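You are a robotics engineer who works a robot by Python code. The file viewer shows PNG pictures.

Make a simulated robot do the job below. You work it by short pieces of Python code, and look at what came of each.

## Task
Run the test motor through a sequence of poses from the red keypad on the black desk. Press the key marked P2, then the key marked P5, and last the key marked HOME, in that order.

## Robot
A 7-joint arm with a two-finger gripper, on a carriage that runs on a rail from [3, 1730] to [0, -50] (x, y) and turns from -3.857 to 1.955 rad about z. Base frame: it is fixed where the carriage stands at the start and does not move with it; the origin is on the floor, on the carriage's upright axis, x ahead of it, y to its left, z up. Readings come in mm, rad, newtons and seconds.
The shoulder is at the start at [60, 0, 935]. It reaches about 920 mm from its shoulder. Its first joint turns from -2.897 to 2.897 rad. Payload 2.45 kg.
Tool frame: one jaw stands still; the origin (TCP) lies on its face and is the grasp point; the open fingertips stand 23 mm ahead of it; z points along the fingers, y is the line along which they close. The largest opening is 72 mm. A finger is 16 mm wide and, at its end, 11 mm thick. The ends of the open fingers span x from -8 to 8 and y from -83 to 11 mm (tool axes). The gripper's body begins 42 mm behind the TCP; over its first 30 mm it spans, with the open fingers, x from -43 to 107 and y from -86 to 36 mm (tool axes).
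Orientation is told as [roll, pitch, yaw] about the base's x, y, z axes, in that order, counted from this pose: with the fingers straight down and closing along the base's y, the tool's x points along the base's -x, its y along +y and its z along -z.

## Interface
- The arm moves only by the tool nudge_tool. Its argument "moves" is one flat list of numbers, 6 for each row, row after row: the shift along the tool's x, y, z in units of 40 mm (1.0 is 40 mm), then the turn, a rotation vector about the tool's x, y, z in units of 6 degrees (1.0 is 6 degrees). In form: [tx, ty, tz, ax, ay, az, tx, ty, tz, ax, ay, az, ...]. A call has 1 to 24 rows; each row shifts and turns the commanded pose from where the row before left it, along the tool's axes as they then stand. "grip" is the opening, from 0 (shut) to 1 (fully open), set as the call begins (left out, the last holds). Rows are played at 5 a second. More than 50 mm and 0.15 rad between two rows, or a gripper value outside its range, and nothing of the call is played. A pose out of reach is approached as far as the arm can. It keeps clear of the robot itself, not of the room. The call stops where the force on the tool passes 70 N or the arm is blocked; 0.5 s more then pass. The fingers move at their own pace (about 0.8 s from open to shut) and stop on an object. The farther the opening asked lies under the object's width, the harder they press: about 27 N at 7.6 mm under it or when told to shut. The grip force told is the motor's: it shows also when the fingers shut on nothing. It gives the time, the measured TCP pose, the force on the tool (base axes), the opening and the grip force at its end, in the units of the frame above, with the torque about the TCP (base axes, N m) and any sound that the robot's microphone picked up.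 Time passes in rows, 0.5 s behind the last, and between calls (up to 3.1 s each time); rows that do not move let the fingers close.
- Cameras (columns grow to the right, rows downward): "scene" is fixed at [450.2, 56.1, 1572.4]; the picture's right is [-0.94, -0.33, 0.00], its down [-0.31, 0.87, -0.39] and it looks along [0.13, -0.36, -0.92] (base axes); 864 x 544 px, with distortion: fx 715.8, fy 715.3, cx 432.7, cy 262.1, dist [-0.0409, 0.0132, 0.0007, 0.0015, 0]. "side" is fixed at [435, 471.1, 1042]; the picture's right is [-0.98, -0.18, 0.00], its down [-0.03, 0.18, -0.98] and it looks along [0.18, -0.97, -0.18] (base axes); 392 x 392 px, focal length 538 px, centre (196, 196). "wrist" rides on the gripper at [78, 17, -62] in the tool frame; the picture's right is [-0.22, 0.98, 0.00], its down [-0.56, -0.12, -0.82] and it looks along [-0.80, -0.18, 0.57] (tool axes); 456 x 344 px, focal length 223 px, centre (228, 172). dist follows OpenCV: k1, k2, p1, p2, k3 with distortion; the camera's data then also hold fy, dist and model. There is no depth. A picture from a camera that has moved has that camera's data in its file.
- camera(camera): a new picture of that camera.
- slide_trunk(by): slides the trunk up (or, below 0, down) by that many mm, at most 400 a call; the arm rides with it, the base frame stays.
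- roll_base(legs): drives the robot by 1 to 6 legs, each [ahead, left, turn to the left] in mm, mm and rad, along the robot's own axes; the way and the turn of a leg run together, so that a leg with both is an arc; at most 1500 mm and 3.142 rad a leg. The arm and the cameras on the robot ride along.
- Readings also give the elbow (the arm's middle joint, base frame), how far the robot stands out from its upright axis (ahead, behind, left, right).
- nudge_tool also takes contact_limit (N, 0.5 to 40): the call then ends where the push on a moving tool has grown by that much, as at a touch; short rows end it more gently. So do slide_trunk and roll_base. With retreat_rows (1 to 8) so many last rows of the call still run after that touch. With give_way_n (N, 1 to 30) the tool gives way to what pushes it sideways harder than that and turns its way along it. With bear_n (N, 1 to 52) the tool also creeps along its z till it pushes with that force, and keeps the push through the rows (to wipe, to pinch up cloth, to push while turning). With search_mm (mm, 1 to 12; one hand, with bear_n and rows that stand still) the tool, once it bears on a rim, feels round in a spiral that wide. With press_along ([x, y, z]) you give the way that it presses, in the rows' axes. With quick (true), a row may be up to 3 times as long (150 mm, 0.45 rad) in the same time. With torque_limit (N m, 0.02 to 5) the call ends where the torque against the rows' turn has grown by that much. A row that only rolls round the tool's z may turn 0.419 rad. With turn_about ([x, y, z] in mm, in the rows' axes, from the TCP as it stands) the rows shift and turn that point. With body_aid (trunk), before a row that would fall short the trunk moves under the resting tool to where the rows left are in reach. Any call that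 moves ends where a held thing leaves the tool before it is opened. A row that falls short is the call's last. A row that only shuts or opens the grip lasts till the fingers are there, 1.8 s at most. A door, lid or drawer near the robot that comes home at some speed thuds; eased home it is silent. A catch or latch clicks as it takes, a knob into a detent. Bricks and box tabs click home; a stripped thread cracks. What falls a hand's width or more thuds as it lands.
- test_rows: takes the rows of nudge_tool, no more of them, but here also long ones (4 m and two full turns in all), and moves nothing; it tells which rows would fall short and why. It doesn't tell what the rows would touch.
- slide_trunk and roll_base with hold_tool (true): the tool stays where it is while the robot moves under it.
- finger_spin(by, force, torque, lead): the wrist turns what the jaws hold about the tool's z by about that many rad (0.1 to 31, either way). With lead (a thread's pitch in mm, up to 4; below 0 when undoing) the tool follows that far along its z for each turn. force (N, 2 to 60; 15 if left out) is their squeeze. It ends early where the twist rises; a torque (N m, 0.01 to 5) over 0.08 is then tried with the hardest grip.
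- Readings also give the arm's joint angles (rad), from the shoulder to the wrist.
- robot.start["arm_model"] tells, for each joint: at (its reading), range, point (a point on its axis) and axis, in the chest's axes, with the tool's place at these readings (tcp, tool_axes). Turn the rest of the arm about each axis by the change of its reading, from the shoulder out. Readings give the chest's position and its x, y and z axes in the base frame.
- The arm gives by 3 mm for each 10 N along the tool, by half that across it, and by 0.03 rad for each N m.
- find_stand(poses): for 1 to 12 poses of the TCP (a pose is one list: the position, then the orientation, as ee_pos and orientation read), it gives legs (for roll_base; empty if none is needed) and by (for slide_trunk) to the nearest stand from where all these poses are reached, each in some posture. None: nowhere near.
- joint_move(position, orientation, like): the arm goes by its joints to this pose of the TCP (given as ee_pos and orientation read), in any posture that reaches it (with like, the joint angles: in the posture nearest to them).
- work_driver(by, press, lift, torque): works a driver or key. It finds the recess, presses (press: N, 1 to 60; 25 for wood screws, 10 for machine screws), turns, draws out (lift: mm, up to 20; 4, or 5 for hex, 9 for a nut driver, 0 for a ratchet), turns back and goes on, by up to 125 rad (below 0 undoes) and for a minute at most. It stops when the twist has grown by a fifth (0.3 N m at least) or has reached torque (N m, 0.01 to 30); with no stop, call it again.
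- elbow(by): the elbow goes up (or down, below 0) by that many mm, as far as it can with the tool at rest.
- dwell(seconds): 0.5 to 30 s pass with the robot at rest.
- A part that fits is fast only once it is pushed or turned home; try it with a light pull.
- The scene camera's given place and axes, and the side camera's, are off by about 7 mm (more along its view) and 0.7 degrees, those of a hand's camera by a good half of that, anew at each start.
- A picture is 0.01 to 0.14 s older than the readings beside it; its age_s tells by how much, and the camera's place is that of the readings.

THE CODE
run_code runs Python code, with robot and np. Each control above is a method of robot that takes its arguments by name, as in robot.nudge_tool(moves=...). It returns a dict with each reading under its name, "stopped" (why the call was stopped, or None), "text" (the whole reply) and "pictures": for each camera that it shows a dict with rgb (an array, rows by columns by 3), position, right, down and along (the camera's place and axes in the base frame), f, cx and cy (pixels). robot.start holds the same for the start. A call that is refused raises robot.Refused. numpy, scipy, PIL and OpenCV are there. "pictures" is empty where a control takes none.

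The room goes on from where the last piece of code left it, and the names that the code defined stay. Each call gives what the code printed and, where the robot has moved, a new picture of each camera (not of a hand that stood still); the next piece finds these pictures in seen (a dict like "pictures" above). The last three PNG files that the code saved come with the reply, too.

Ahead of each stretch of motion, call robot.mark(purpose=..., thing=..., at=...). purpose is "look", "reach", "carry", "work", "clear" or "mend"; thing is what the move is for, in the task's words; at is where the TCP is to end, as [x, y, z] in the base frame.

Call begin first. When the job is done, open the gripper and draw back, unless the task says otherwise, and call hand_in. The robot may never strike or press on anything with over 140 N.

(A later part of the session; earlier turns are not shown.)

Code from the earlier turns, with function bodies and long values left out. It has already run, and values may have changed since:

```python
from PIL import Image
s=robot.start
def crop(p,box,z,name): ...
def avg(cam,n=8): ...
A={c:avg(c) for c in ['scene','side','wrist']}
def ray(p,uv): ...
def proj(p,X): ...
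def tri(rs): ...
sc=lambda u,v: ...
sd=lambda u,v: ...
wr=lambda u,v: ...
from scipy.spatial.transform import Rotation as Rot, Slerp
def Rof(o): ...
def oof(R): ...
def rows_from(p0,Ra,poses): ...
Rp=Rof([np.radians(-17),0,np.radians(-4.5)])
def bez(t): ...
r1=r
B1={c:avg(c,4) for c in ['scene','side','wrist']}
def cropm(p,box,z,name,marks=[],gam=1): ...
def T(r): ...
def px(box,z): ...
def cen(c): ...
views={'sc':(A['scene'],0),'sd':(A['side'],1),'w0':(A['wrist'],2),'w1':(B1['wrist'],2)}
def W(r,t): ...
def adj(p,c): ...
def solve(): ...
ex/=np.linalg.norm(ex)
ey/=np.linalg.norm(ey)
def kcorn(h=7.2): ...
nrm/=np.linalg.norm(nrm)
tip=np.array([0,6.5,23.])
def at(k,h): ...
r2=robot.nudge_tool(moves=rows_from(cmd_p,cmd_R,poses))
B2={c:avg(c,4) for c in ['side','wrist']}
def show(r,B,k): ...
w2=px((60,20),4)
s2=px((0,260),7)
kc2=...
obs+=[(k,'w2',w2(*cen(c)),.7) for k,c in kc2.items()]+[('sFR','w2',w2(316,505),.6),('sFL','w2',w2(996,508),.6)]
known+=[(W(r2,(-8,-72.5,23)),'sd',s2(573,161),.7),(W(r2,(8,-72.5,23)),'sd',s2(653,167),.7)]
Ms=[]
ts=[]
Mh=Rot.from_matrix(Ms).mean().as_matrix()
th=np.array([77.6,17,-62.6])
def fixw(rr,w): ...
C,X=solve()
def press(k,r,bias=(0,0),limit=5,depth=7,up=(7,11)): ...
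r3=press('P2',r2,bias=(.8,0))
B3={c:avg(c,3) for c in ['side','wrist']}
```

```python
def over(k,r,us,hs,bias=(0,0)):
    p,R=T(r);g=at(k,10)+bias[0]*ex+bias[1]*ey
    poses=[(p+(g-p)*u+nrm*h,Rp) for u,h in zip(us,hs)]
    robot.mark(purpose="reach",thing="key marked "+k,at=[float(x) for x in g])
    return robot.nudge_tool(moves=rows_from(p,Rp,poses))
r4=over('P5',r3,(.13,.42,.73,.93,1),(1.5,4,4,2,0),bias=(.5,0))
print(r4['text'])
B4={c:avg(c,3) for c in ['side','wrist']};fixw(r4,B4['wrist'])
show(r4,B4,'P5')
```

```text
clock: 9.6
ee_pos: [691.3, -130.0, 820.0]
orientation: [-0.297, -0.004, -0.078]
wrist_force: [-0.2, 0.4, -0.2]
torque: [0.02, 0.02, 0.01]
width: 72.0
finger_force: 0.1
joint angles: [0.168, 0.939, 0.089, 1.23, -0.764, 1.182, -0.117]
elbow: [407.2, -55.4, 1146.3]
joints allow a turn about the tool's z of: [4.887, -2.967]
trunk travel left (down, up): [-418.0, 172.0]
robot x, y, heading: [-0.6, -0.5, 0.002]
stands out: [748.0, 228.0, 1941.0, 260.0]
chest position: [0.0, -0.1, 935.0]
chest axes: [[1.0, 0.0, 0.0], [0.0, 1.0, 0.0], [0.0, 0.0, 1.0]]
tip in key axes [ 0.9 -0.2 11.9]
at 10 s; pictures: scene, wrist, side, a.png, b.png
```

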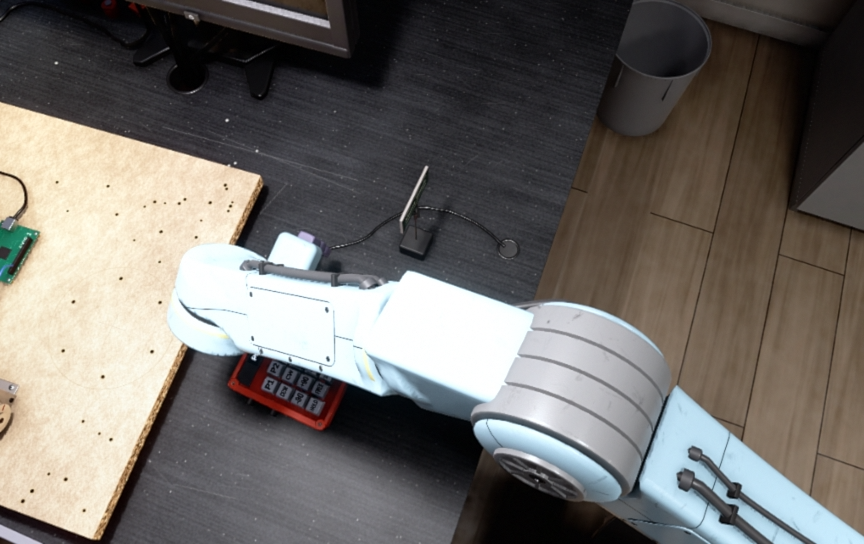

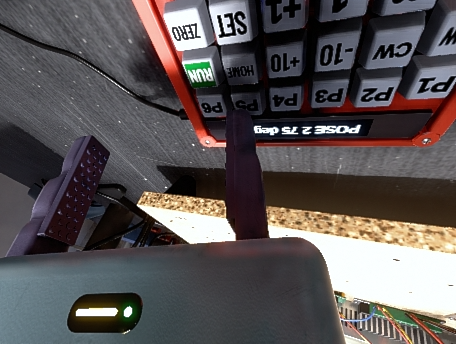

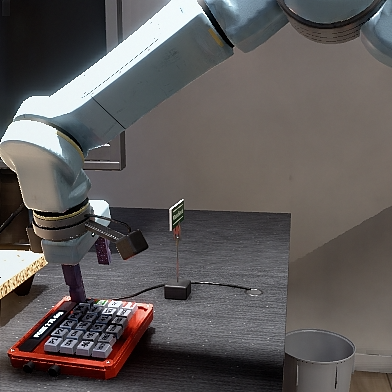

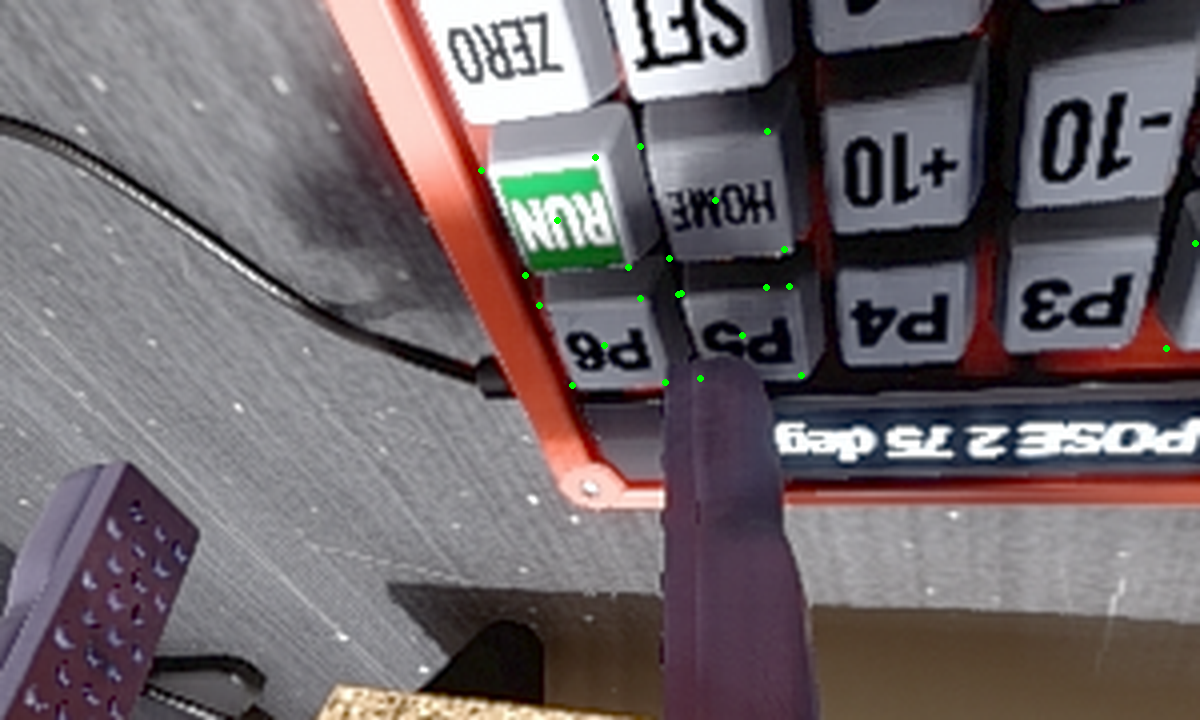

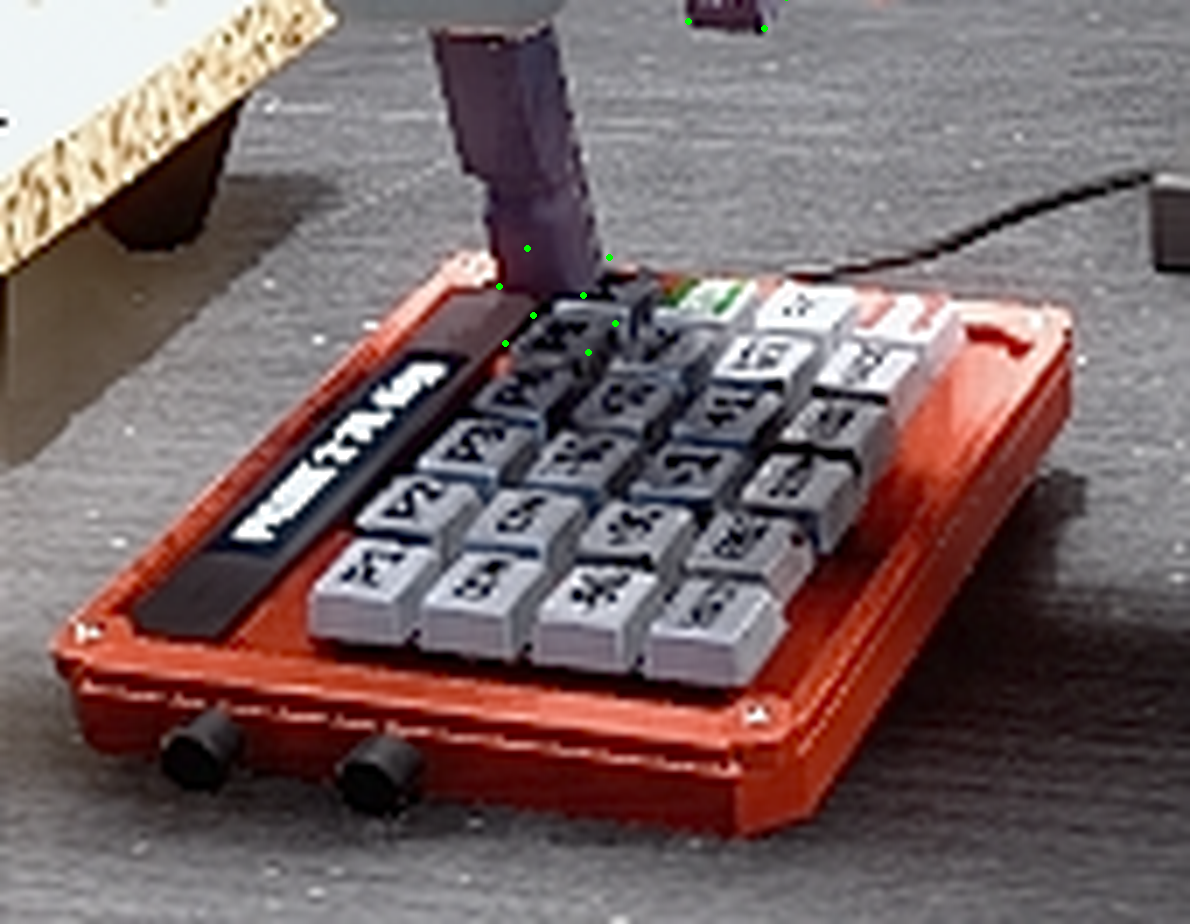

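```python
r5=press('P5',r4,bias=(.6,.7))
print(r5['text'])
B5={c:avg(c,3) for c in ['side','wrist']};fixw(r5,B5['wrist'])
show(r5,B5,'P5')
crop(B5['wrist'],(190,95,456,150),4,'c.png').rotate(180).save('c.png')
```

```text
clock: 12.2
ee_pos: [691.3, -129.1, 825.0]
orientation: [-0.297, -0.004, -0.078]
wrist_force: [-0.3, 0.3, 0.4]
torque: [0.0, 0.0, -0.01]
width: 72.0
finger_force: 0.1
joint angles: [0.162, 0.929, 0.086, 1.232, -0.761, 1.189, -0.12]
elbow: [403.7, -53.5, 1148.7]
joints allow a turn about the tool's z of: [4.887, -2.967]
a touch in row 7; it went on from row 9
trunk travel left (down, up): [-418.0, 172.0]
robot x, y, heading: [-0.6, -0.5, 0.002]
stands out: [747.0, 228.0, 1941.0, 260.0]
chest position: [0.0, -0.1, 935.0]
chest axes: [[1.0, 0.0, 0.0], [0.0, 1.0, 0.0], [0.0, 0.0, 1.0]]
heard: click
tip in key axes [ 0.8  0.1 17. ]
at 12 s; pictures: scene, wrist, side, a.png, b.png, c.png
```

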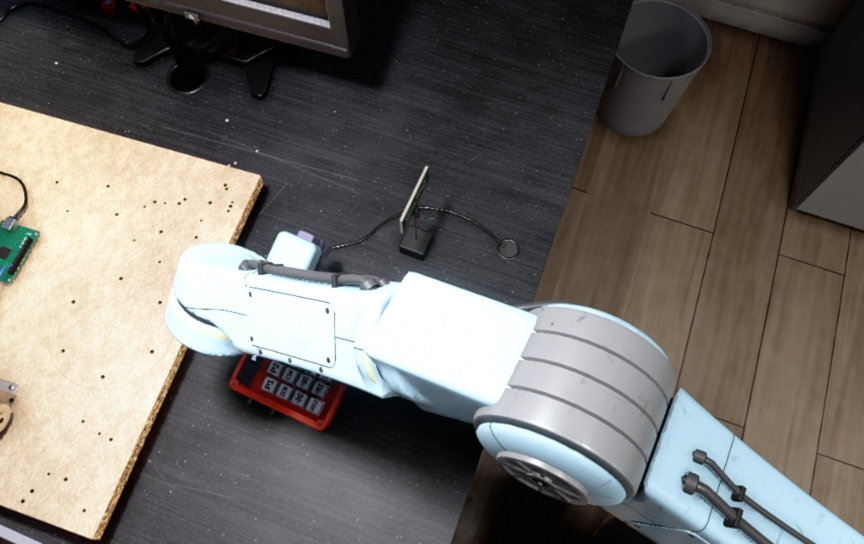

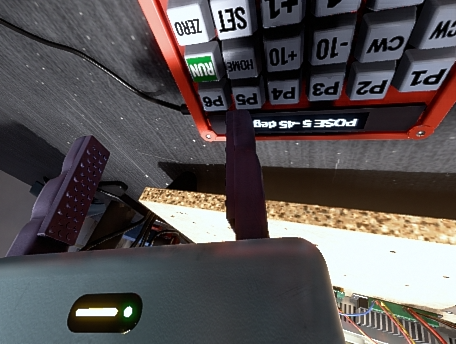

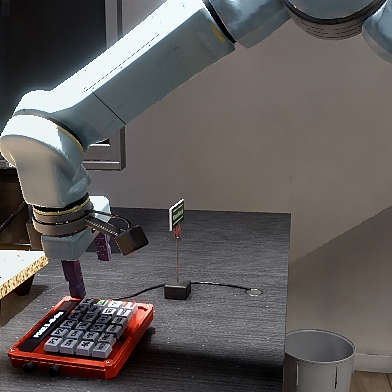

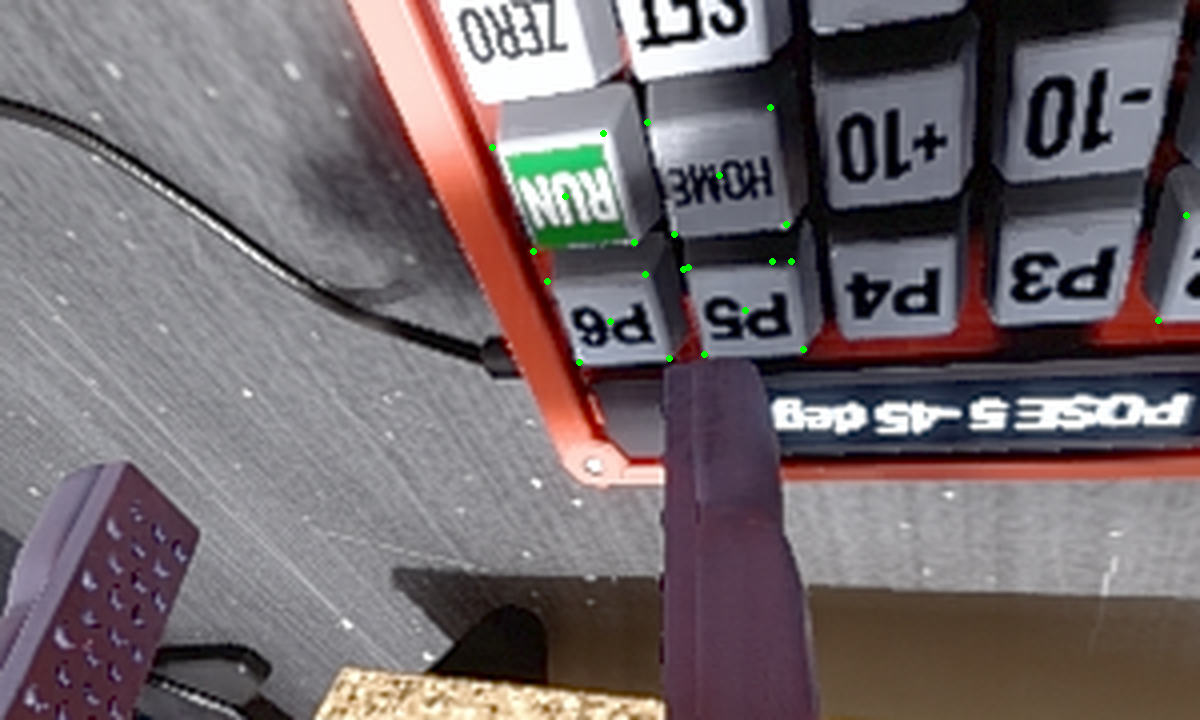

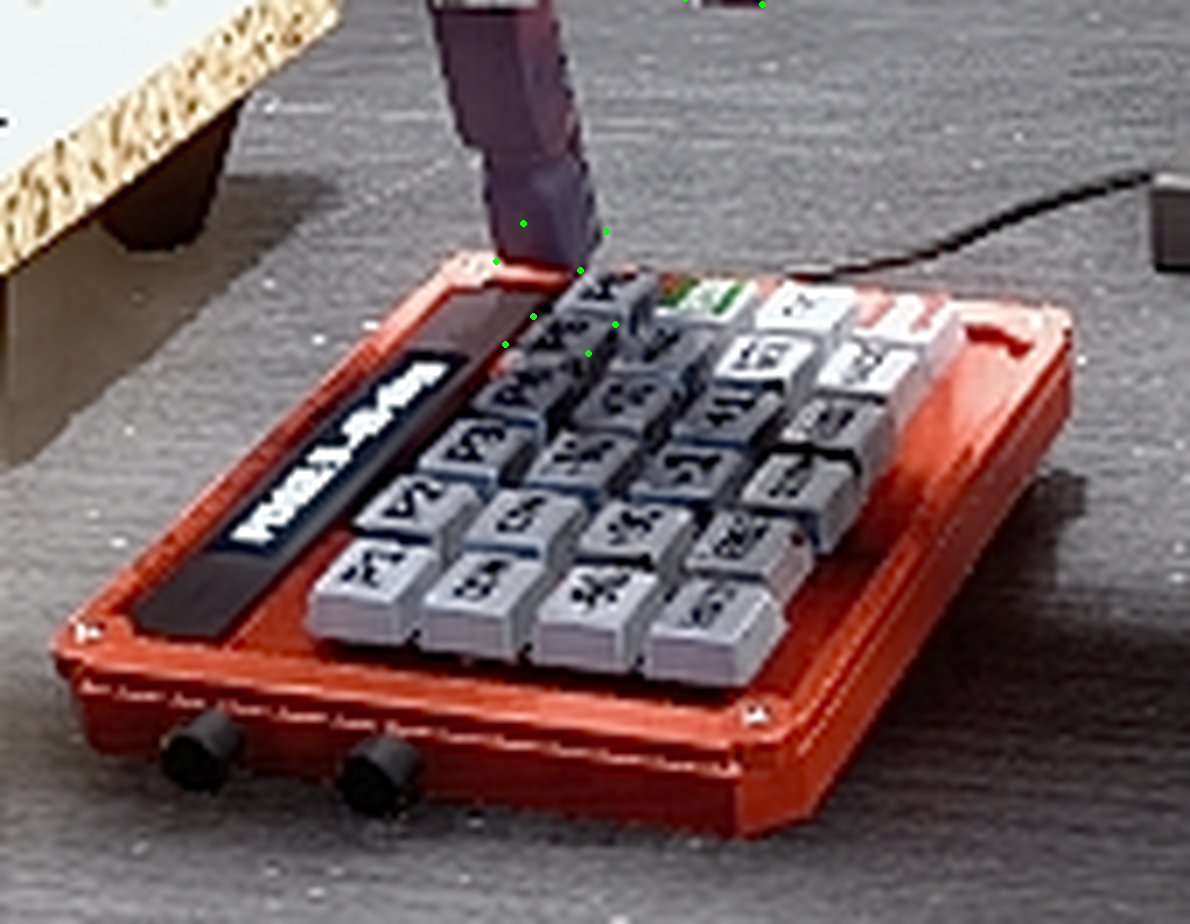

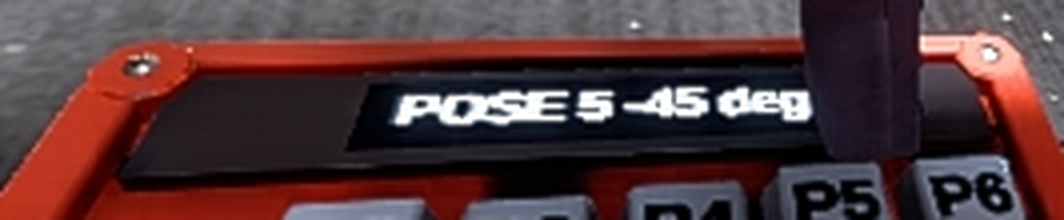

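```python
sc5=seen['scene']
r6=over('HOME',r5,(.25,.7,1),(1,1.5,0),bias=(0,.7))
print(r6['text'])
B6={c:avg(c,3) for c in ['side','wrist','scene']};fixw(r6,B6['wrist'])
show(r6,B6,'HOME')
im=Image.new('RGB',(960,720))
for i,q in enumerate([A['scene'],sc5,B6['scene']]): im.paste(crop(q,(0,365,40,455),8,'c.png'),(320*i,0))
im.save('c.png')
```

```text
clock: 13.2
ee_pos: [670.3, -126.2, 817.0]
orientation: [-0.297, -0.004, -0.078]
wrist_force: [0.0, 0.7, -0.7]
torque: [0.0, -0.01, 0.02]
width: 72.0
finger_force: 0.1
joint angles: [0.166, 0.89, 0.082, 1.342, -0.75, 1.108, -0.063]
elbow: [393.9, -51.9, 1159.5]
joints allow a turn about the tool's z of: [4.887, -3.142]
trunk travel left (down, up): [-418.0, 172.0]
robot x, y, heading: [-0.6, -0.5, 0.002]
stands out: [729.0, 228.0, 1941.0, 260.0]
chest position: [0.0, -0.1, 935.0]
chest axes: [[1.0, 0.0, 0.0], [0.0, 1.0, 0.0], [0.0, 0.0, 1.0]]
tip in key axes [-1.4  2.4  9.3]
at 13 s; pictures: scene, wrist, side, a.png, b.png, c.png
```

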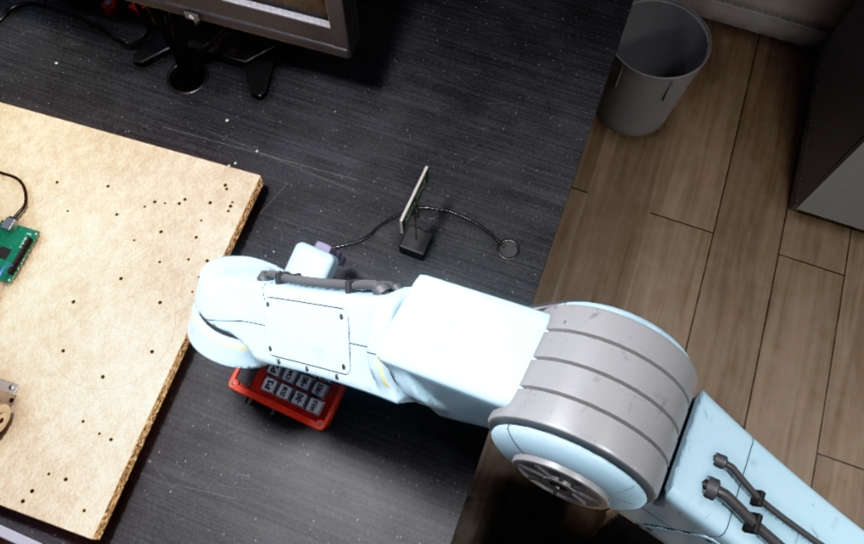

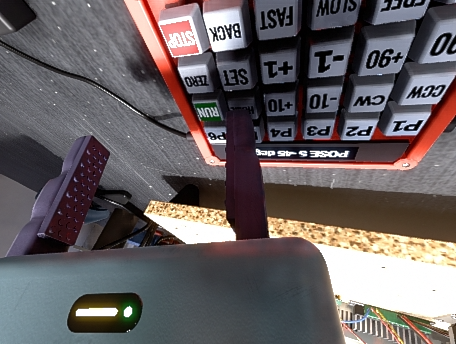

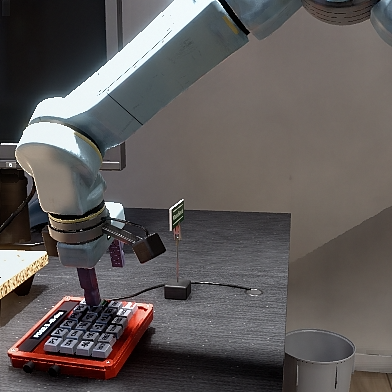

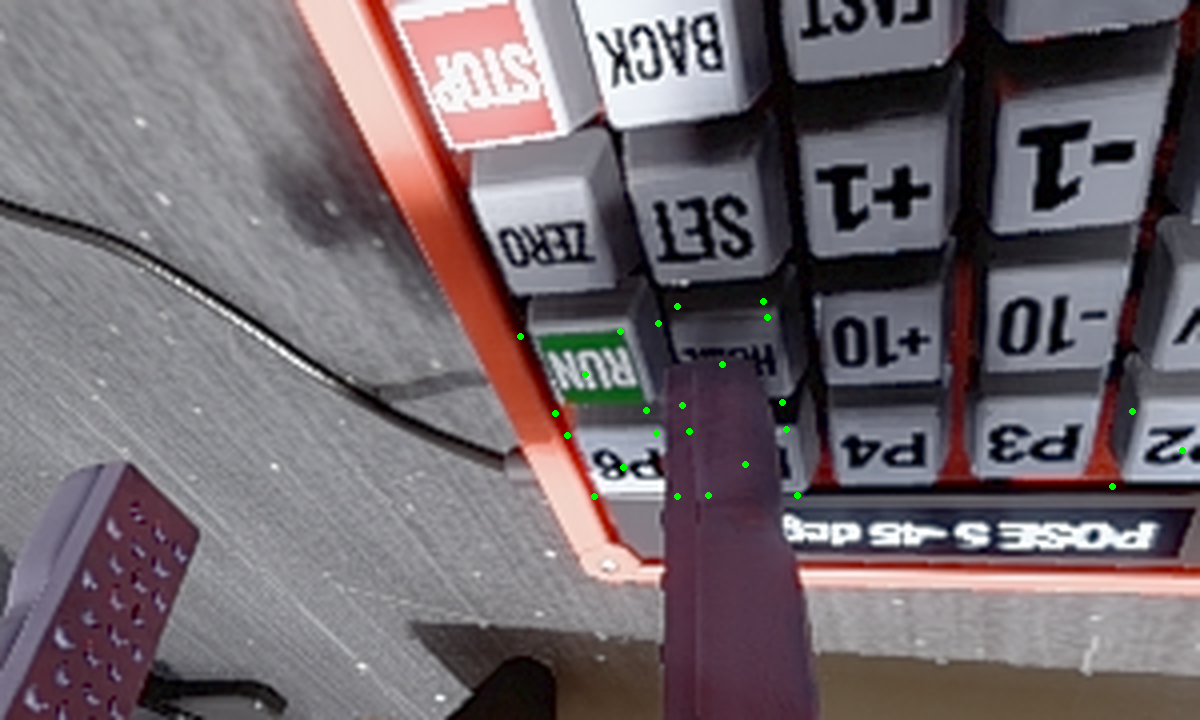

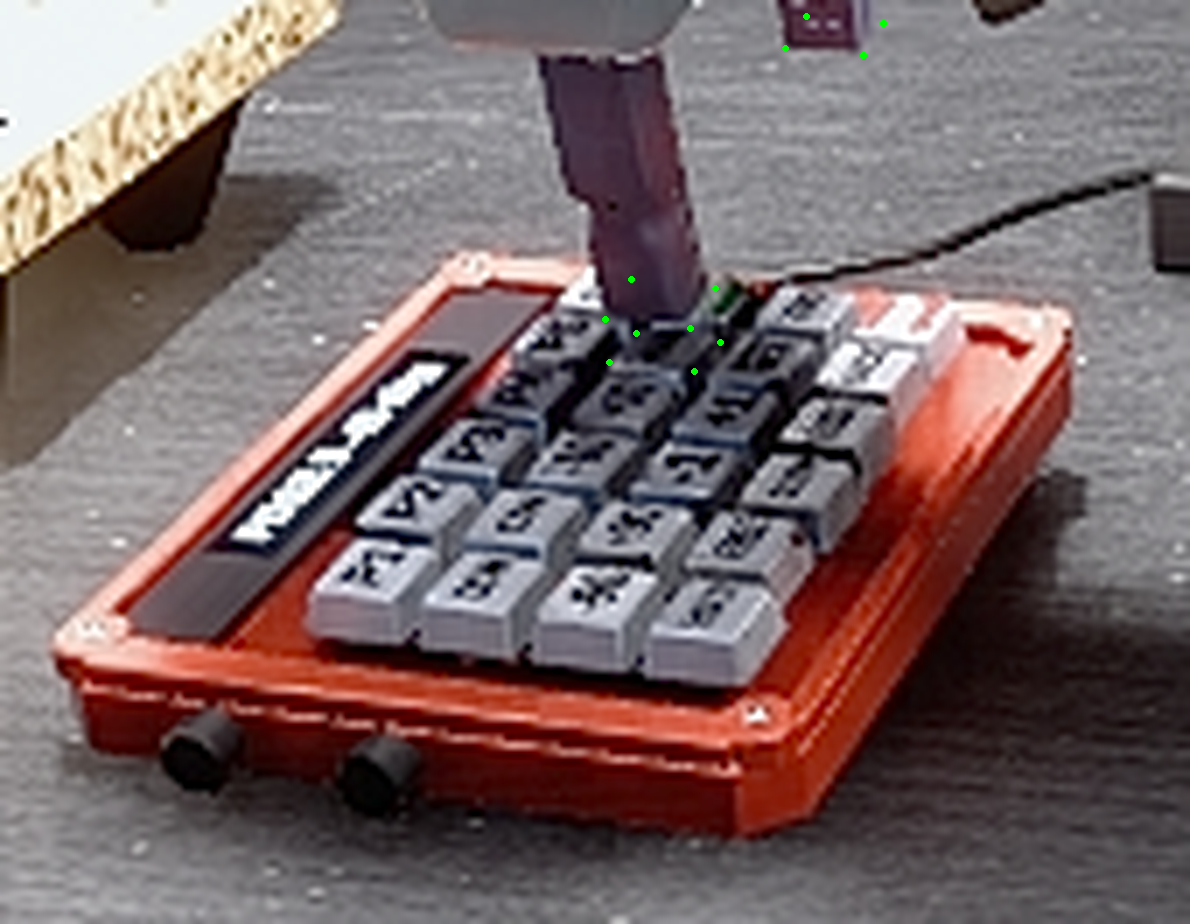

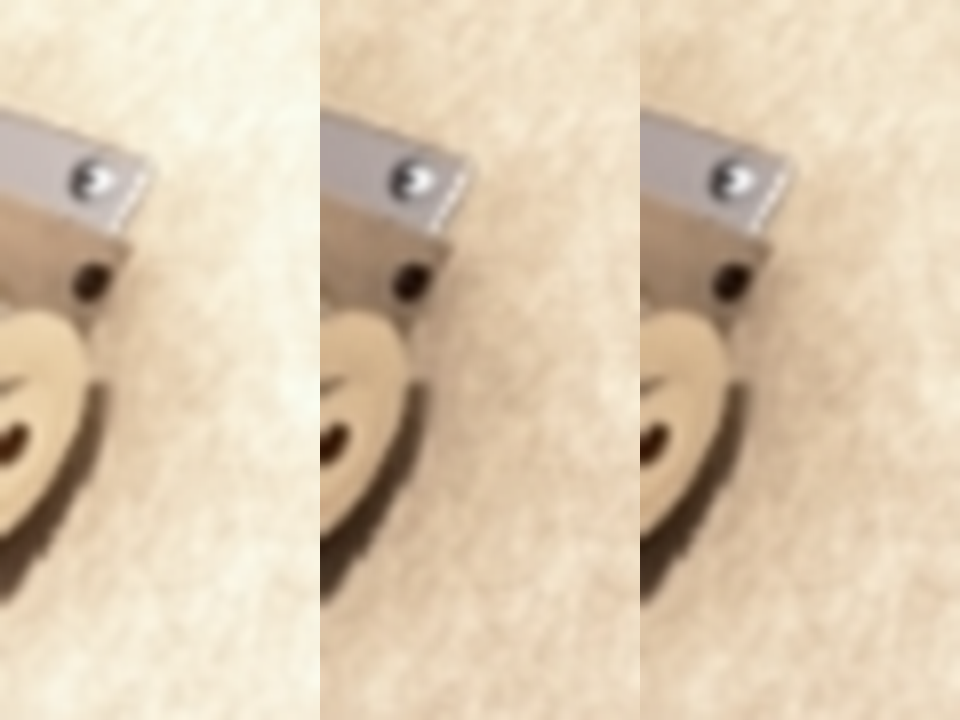

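```python
r7=press('HOME',r6,bias=(-.5,1.2))
print(r7['text'])
B7={c:avg(c,3) for c in ['side','wrist']};fixw(r7,B7['wrist'])
show(r7,B7,'HOME')
crop(B7['wrist'],(190,105,456,175),4,'c.png').rotate(180).save('c.png')
```

```text
clock: 15.9
ee_pos: [671.9, -127.0, 824.9]
orientation: [-0.297, -0.004, -0.078]
wrist_force: [0.4, 0.1, 0.1]
torque: [0.01, 0.02, -0.02]
width: 72.0
finger_force: 0.1
joint angles: [0.164, 0.883, 0.08, 1.335, -0.749, 1.124, -0.079]
elbow: [394.6, -49.5, 1160.9]
joints allow a turn about the tool's z of: [4.887, -3.142]
a touch in row 7; it went on from row 9
trunk travel left (down, up): [-418.0, 172.0]
robot x, y, heading: [-0.6, -0.5, 0.002]
stands out: [729.0, 228.0, 1941.0, 260.0]
chest position: [0.0, -0.1, 935.0]
chest axes: [[1.0, 0.0, 0.0], [0.0, 1.0, 0.0], [0.0, 0.0, 1.0]]
heard: click
tip in key axes [ 0.3  0.9 17.1]
at 16 s; pictures: scene, wrist, side, a.png, b.png, c.png
```

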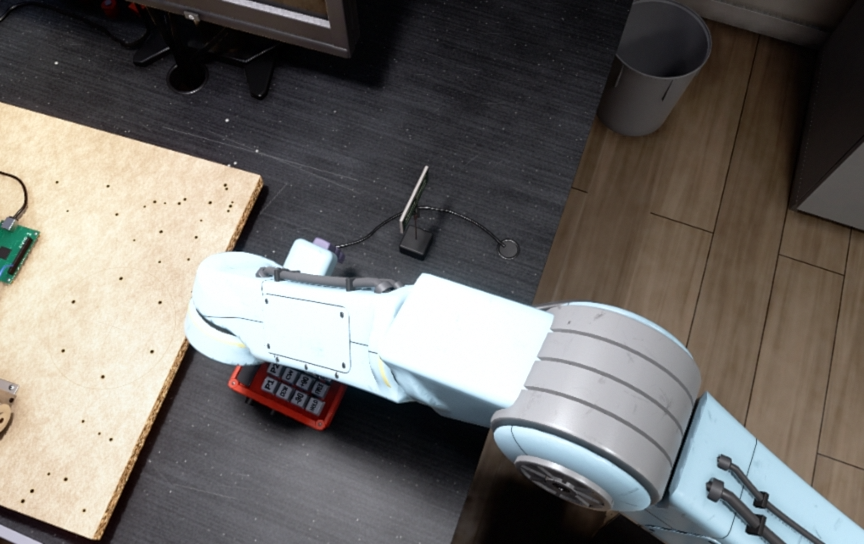

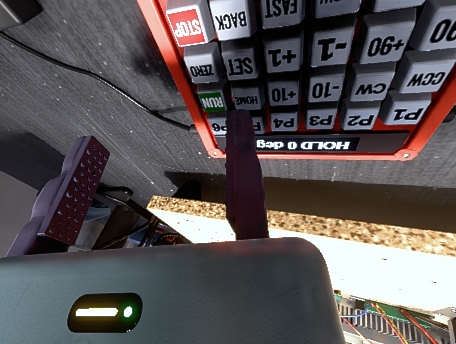

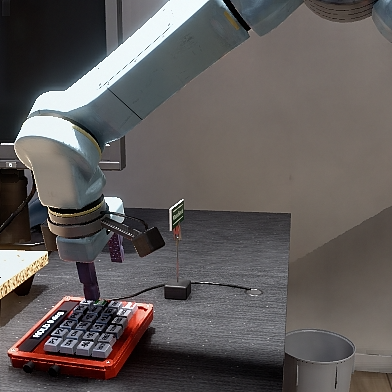

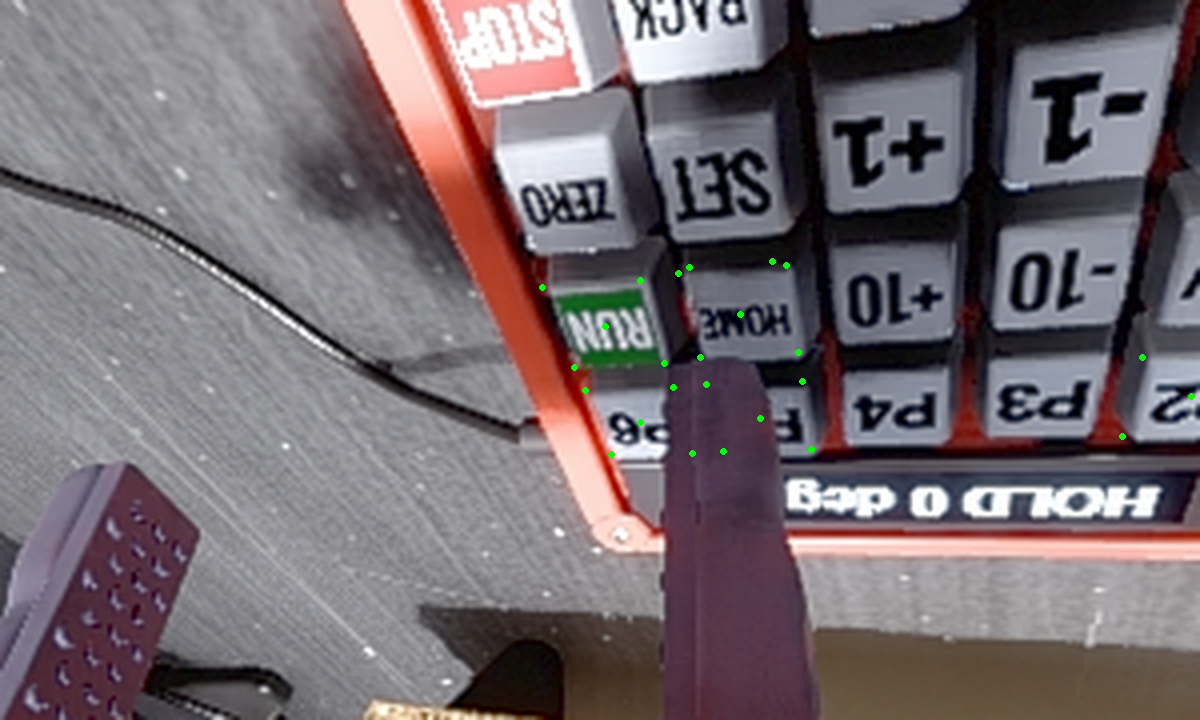

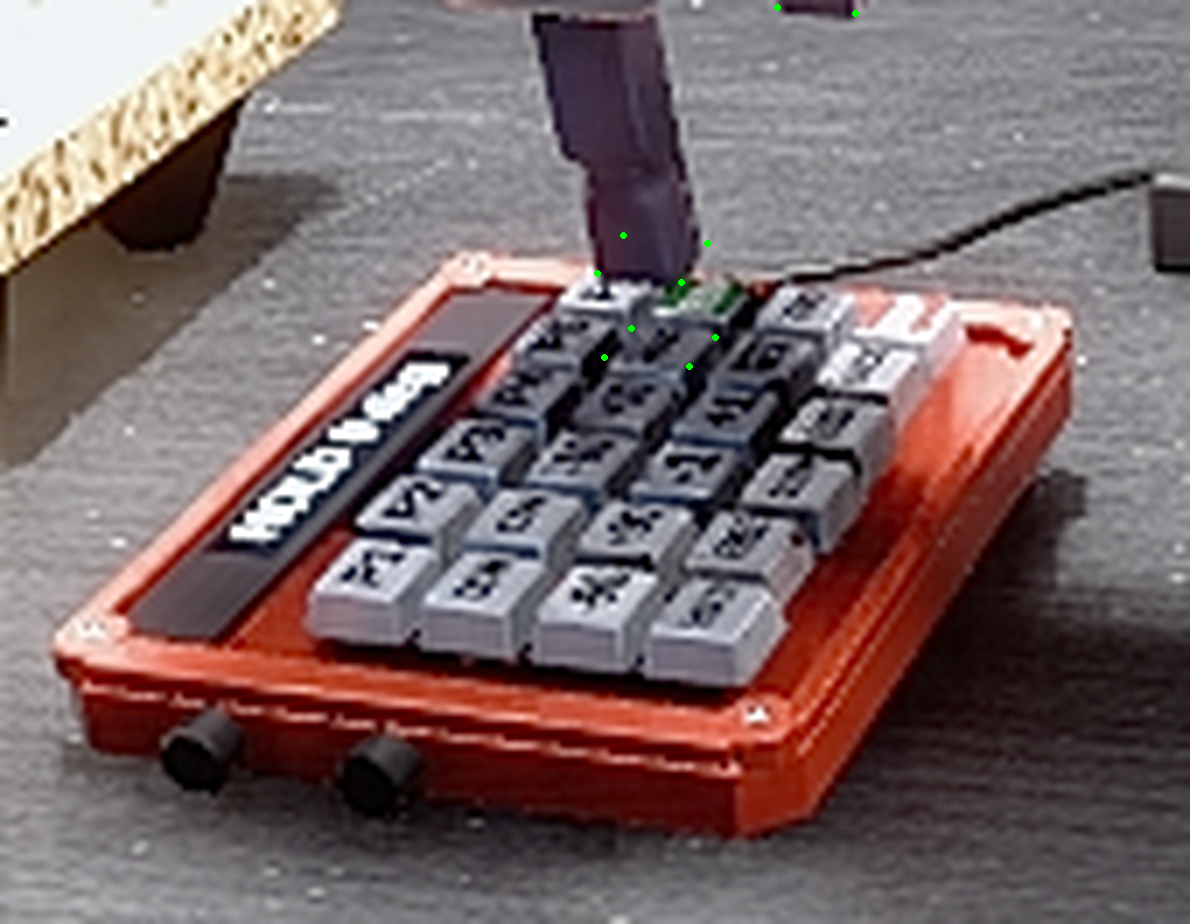

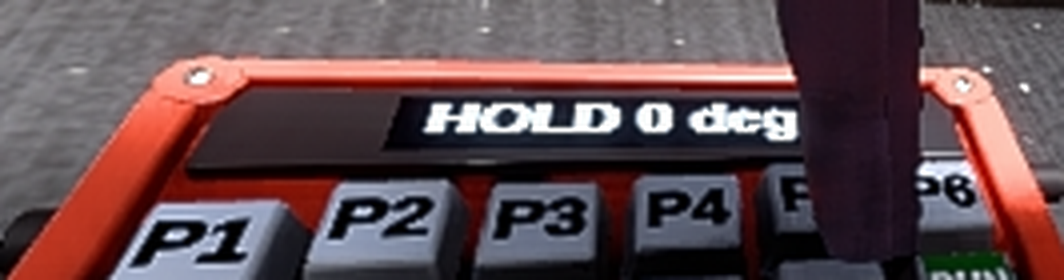

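```python
p,_=T(r7);g=np.array([600,-90,990.]);c=p+nrm*110
us=(.06,.2,.38,.58,.77,.92,1)
poses=[((1-u)**2*p+2*u*(1-u)*c+u*u*g,Rp) for u in us]
mv=rows_from(p,Rp,poses)
t=robot.test_rows(moves=mv)['text'];print(t)
assert 'every row' in t
robot.mark(purpose="clear",thing="red keypad",at=[float(x) for x in g])
r8=robot.nudge_tool(moves=mv);print(r8['text'])
B8={c:avg(c,3) for c in ['side','wrist','scene']}
im=Image.new('RGB',(1120,800));
for i,q in enumerate([A['side'],B8['side']]): im.paste(crop(q,(0,192,280,392),2,'a.png'),(560*i,0))
im.paste(crop(B8['wrist'],(140,20,330,155),3,'a.png').rotate(180),(0,400));im.save('a.png')
```

```text
every row is in reach
clock: 17.8
ee_pos: [597.7, -90.7, 990.5]
orientation: [-0.297, -0.004, -0.078]
wrist_force: [0.2, 0.1, 0.0]
torque: [-0.01, -0.02, 0.05]
width: 72.0
finger_force: 0.0
joint angles: [0.119, 0.518, 0.075, 1.497, -0.752, 1.367, -0.209]
elbow: [292.1, -28.0, 1264.8]
joints allow a turn about the tool's z of: [5.236, -2.967]
trunk travel left (down, up): [-418.0, 172.0]
robot x, y, heading: [-0.6, -0.5, 0.002]
stands out: [657.0, 228.0, 1941.0, 260.0]
chest position: [0.1, -0.1, 935.0]
chest axes: [[1.0, 0.0, -0.0001], [0.0, 1.0, 0.0], [0.0001, 0.0, 1.0]]
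at 18 s; pictures: scene, wrist, side, a.png
```

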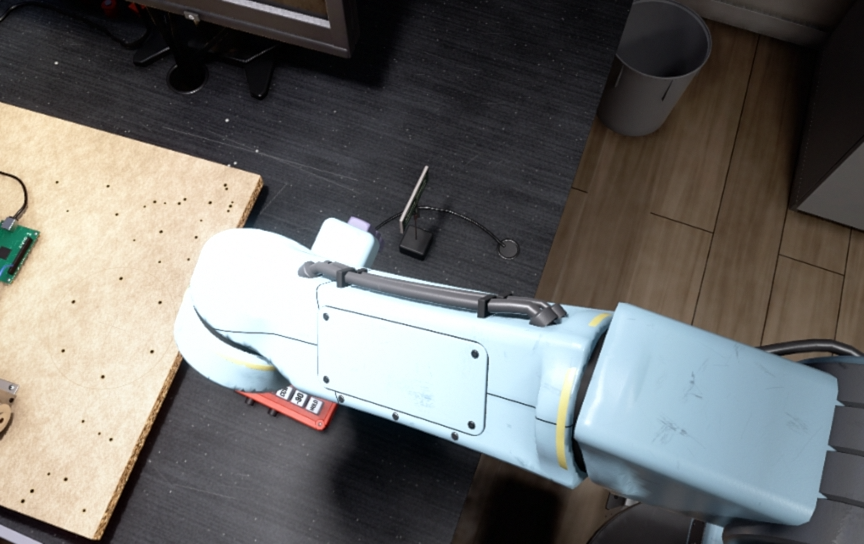

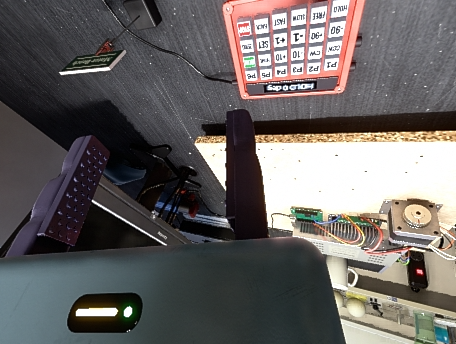

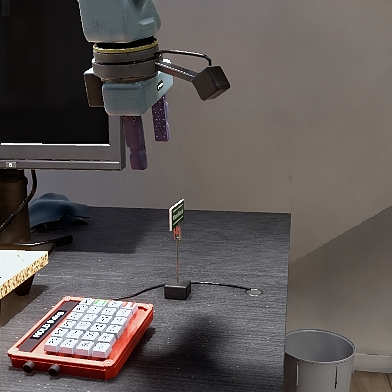

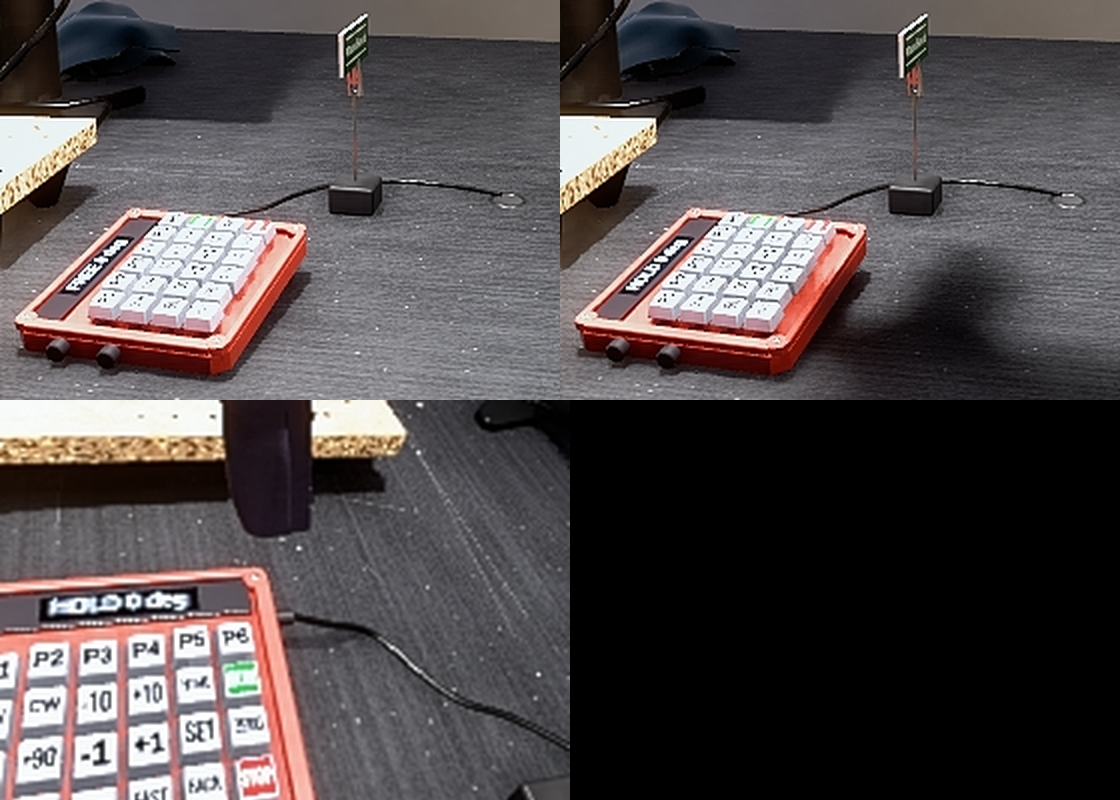

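Request:
hand_in()

```text
Handed in.
```

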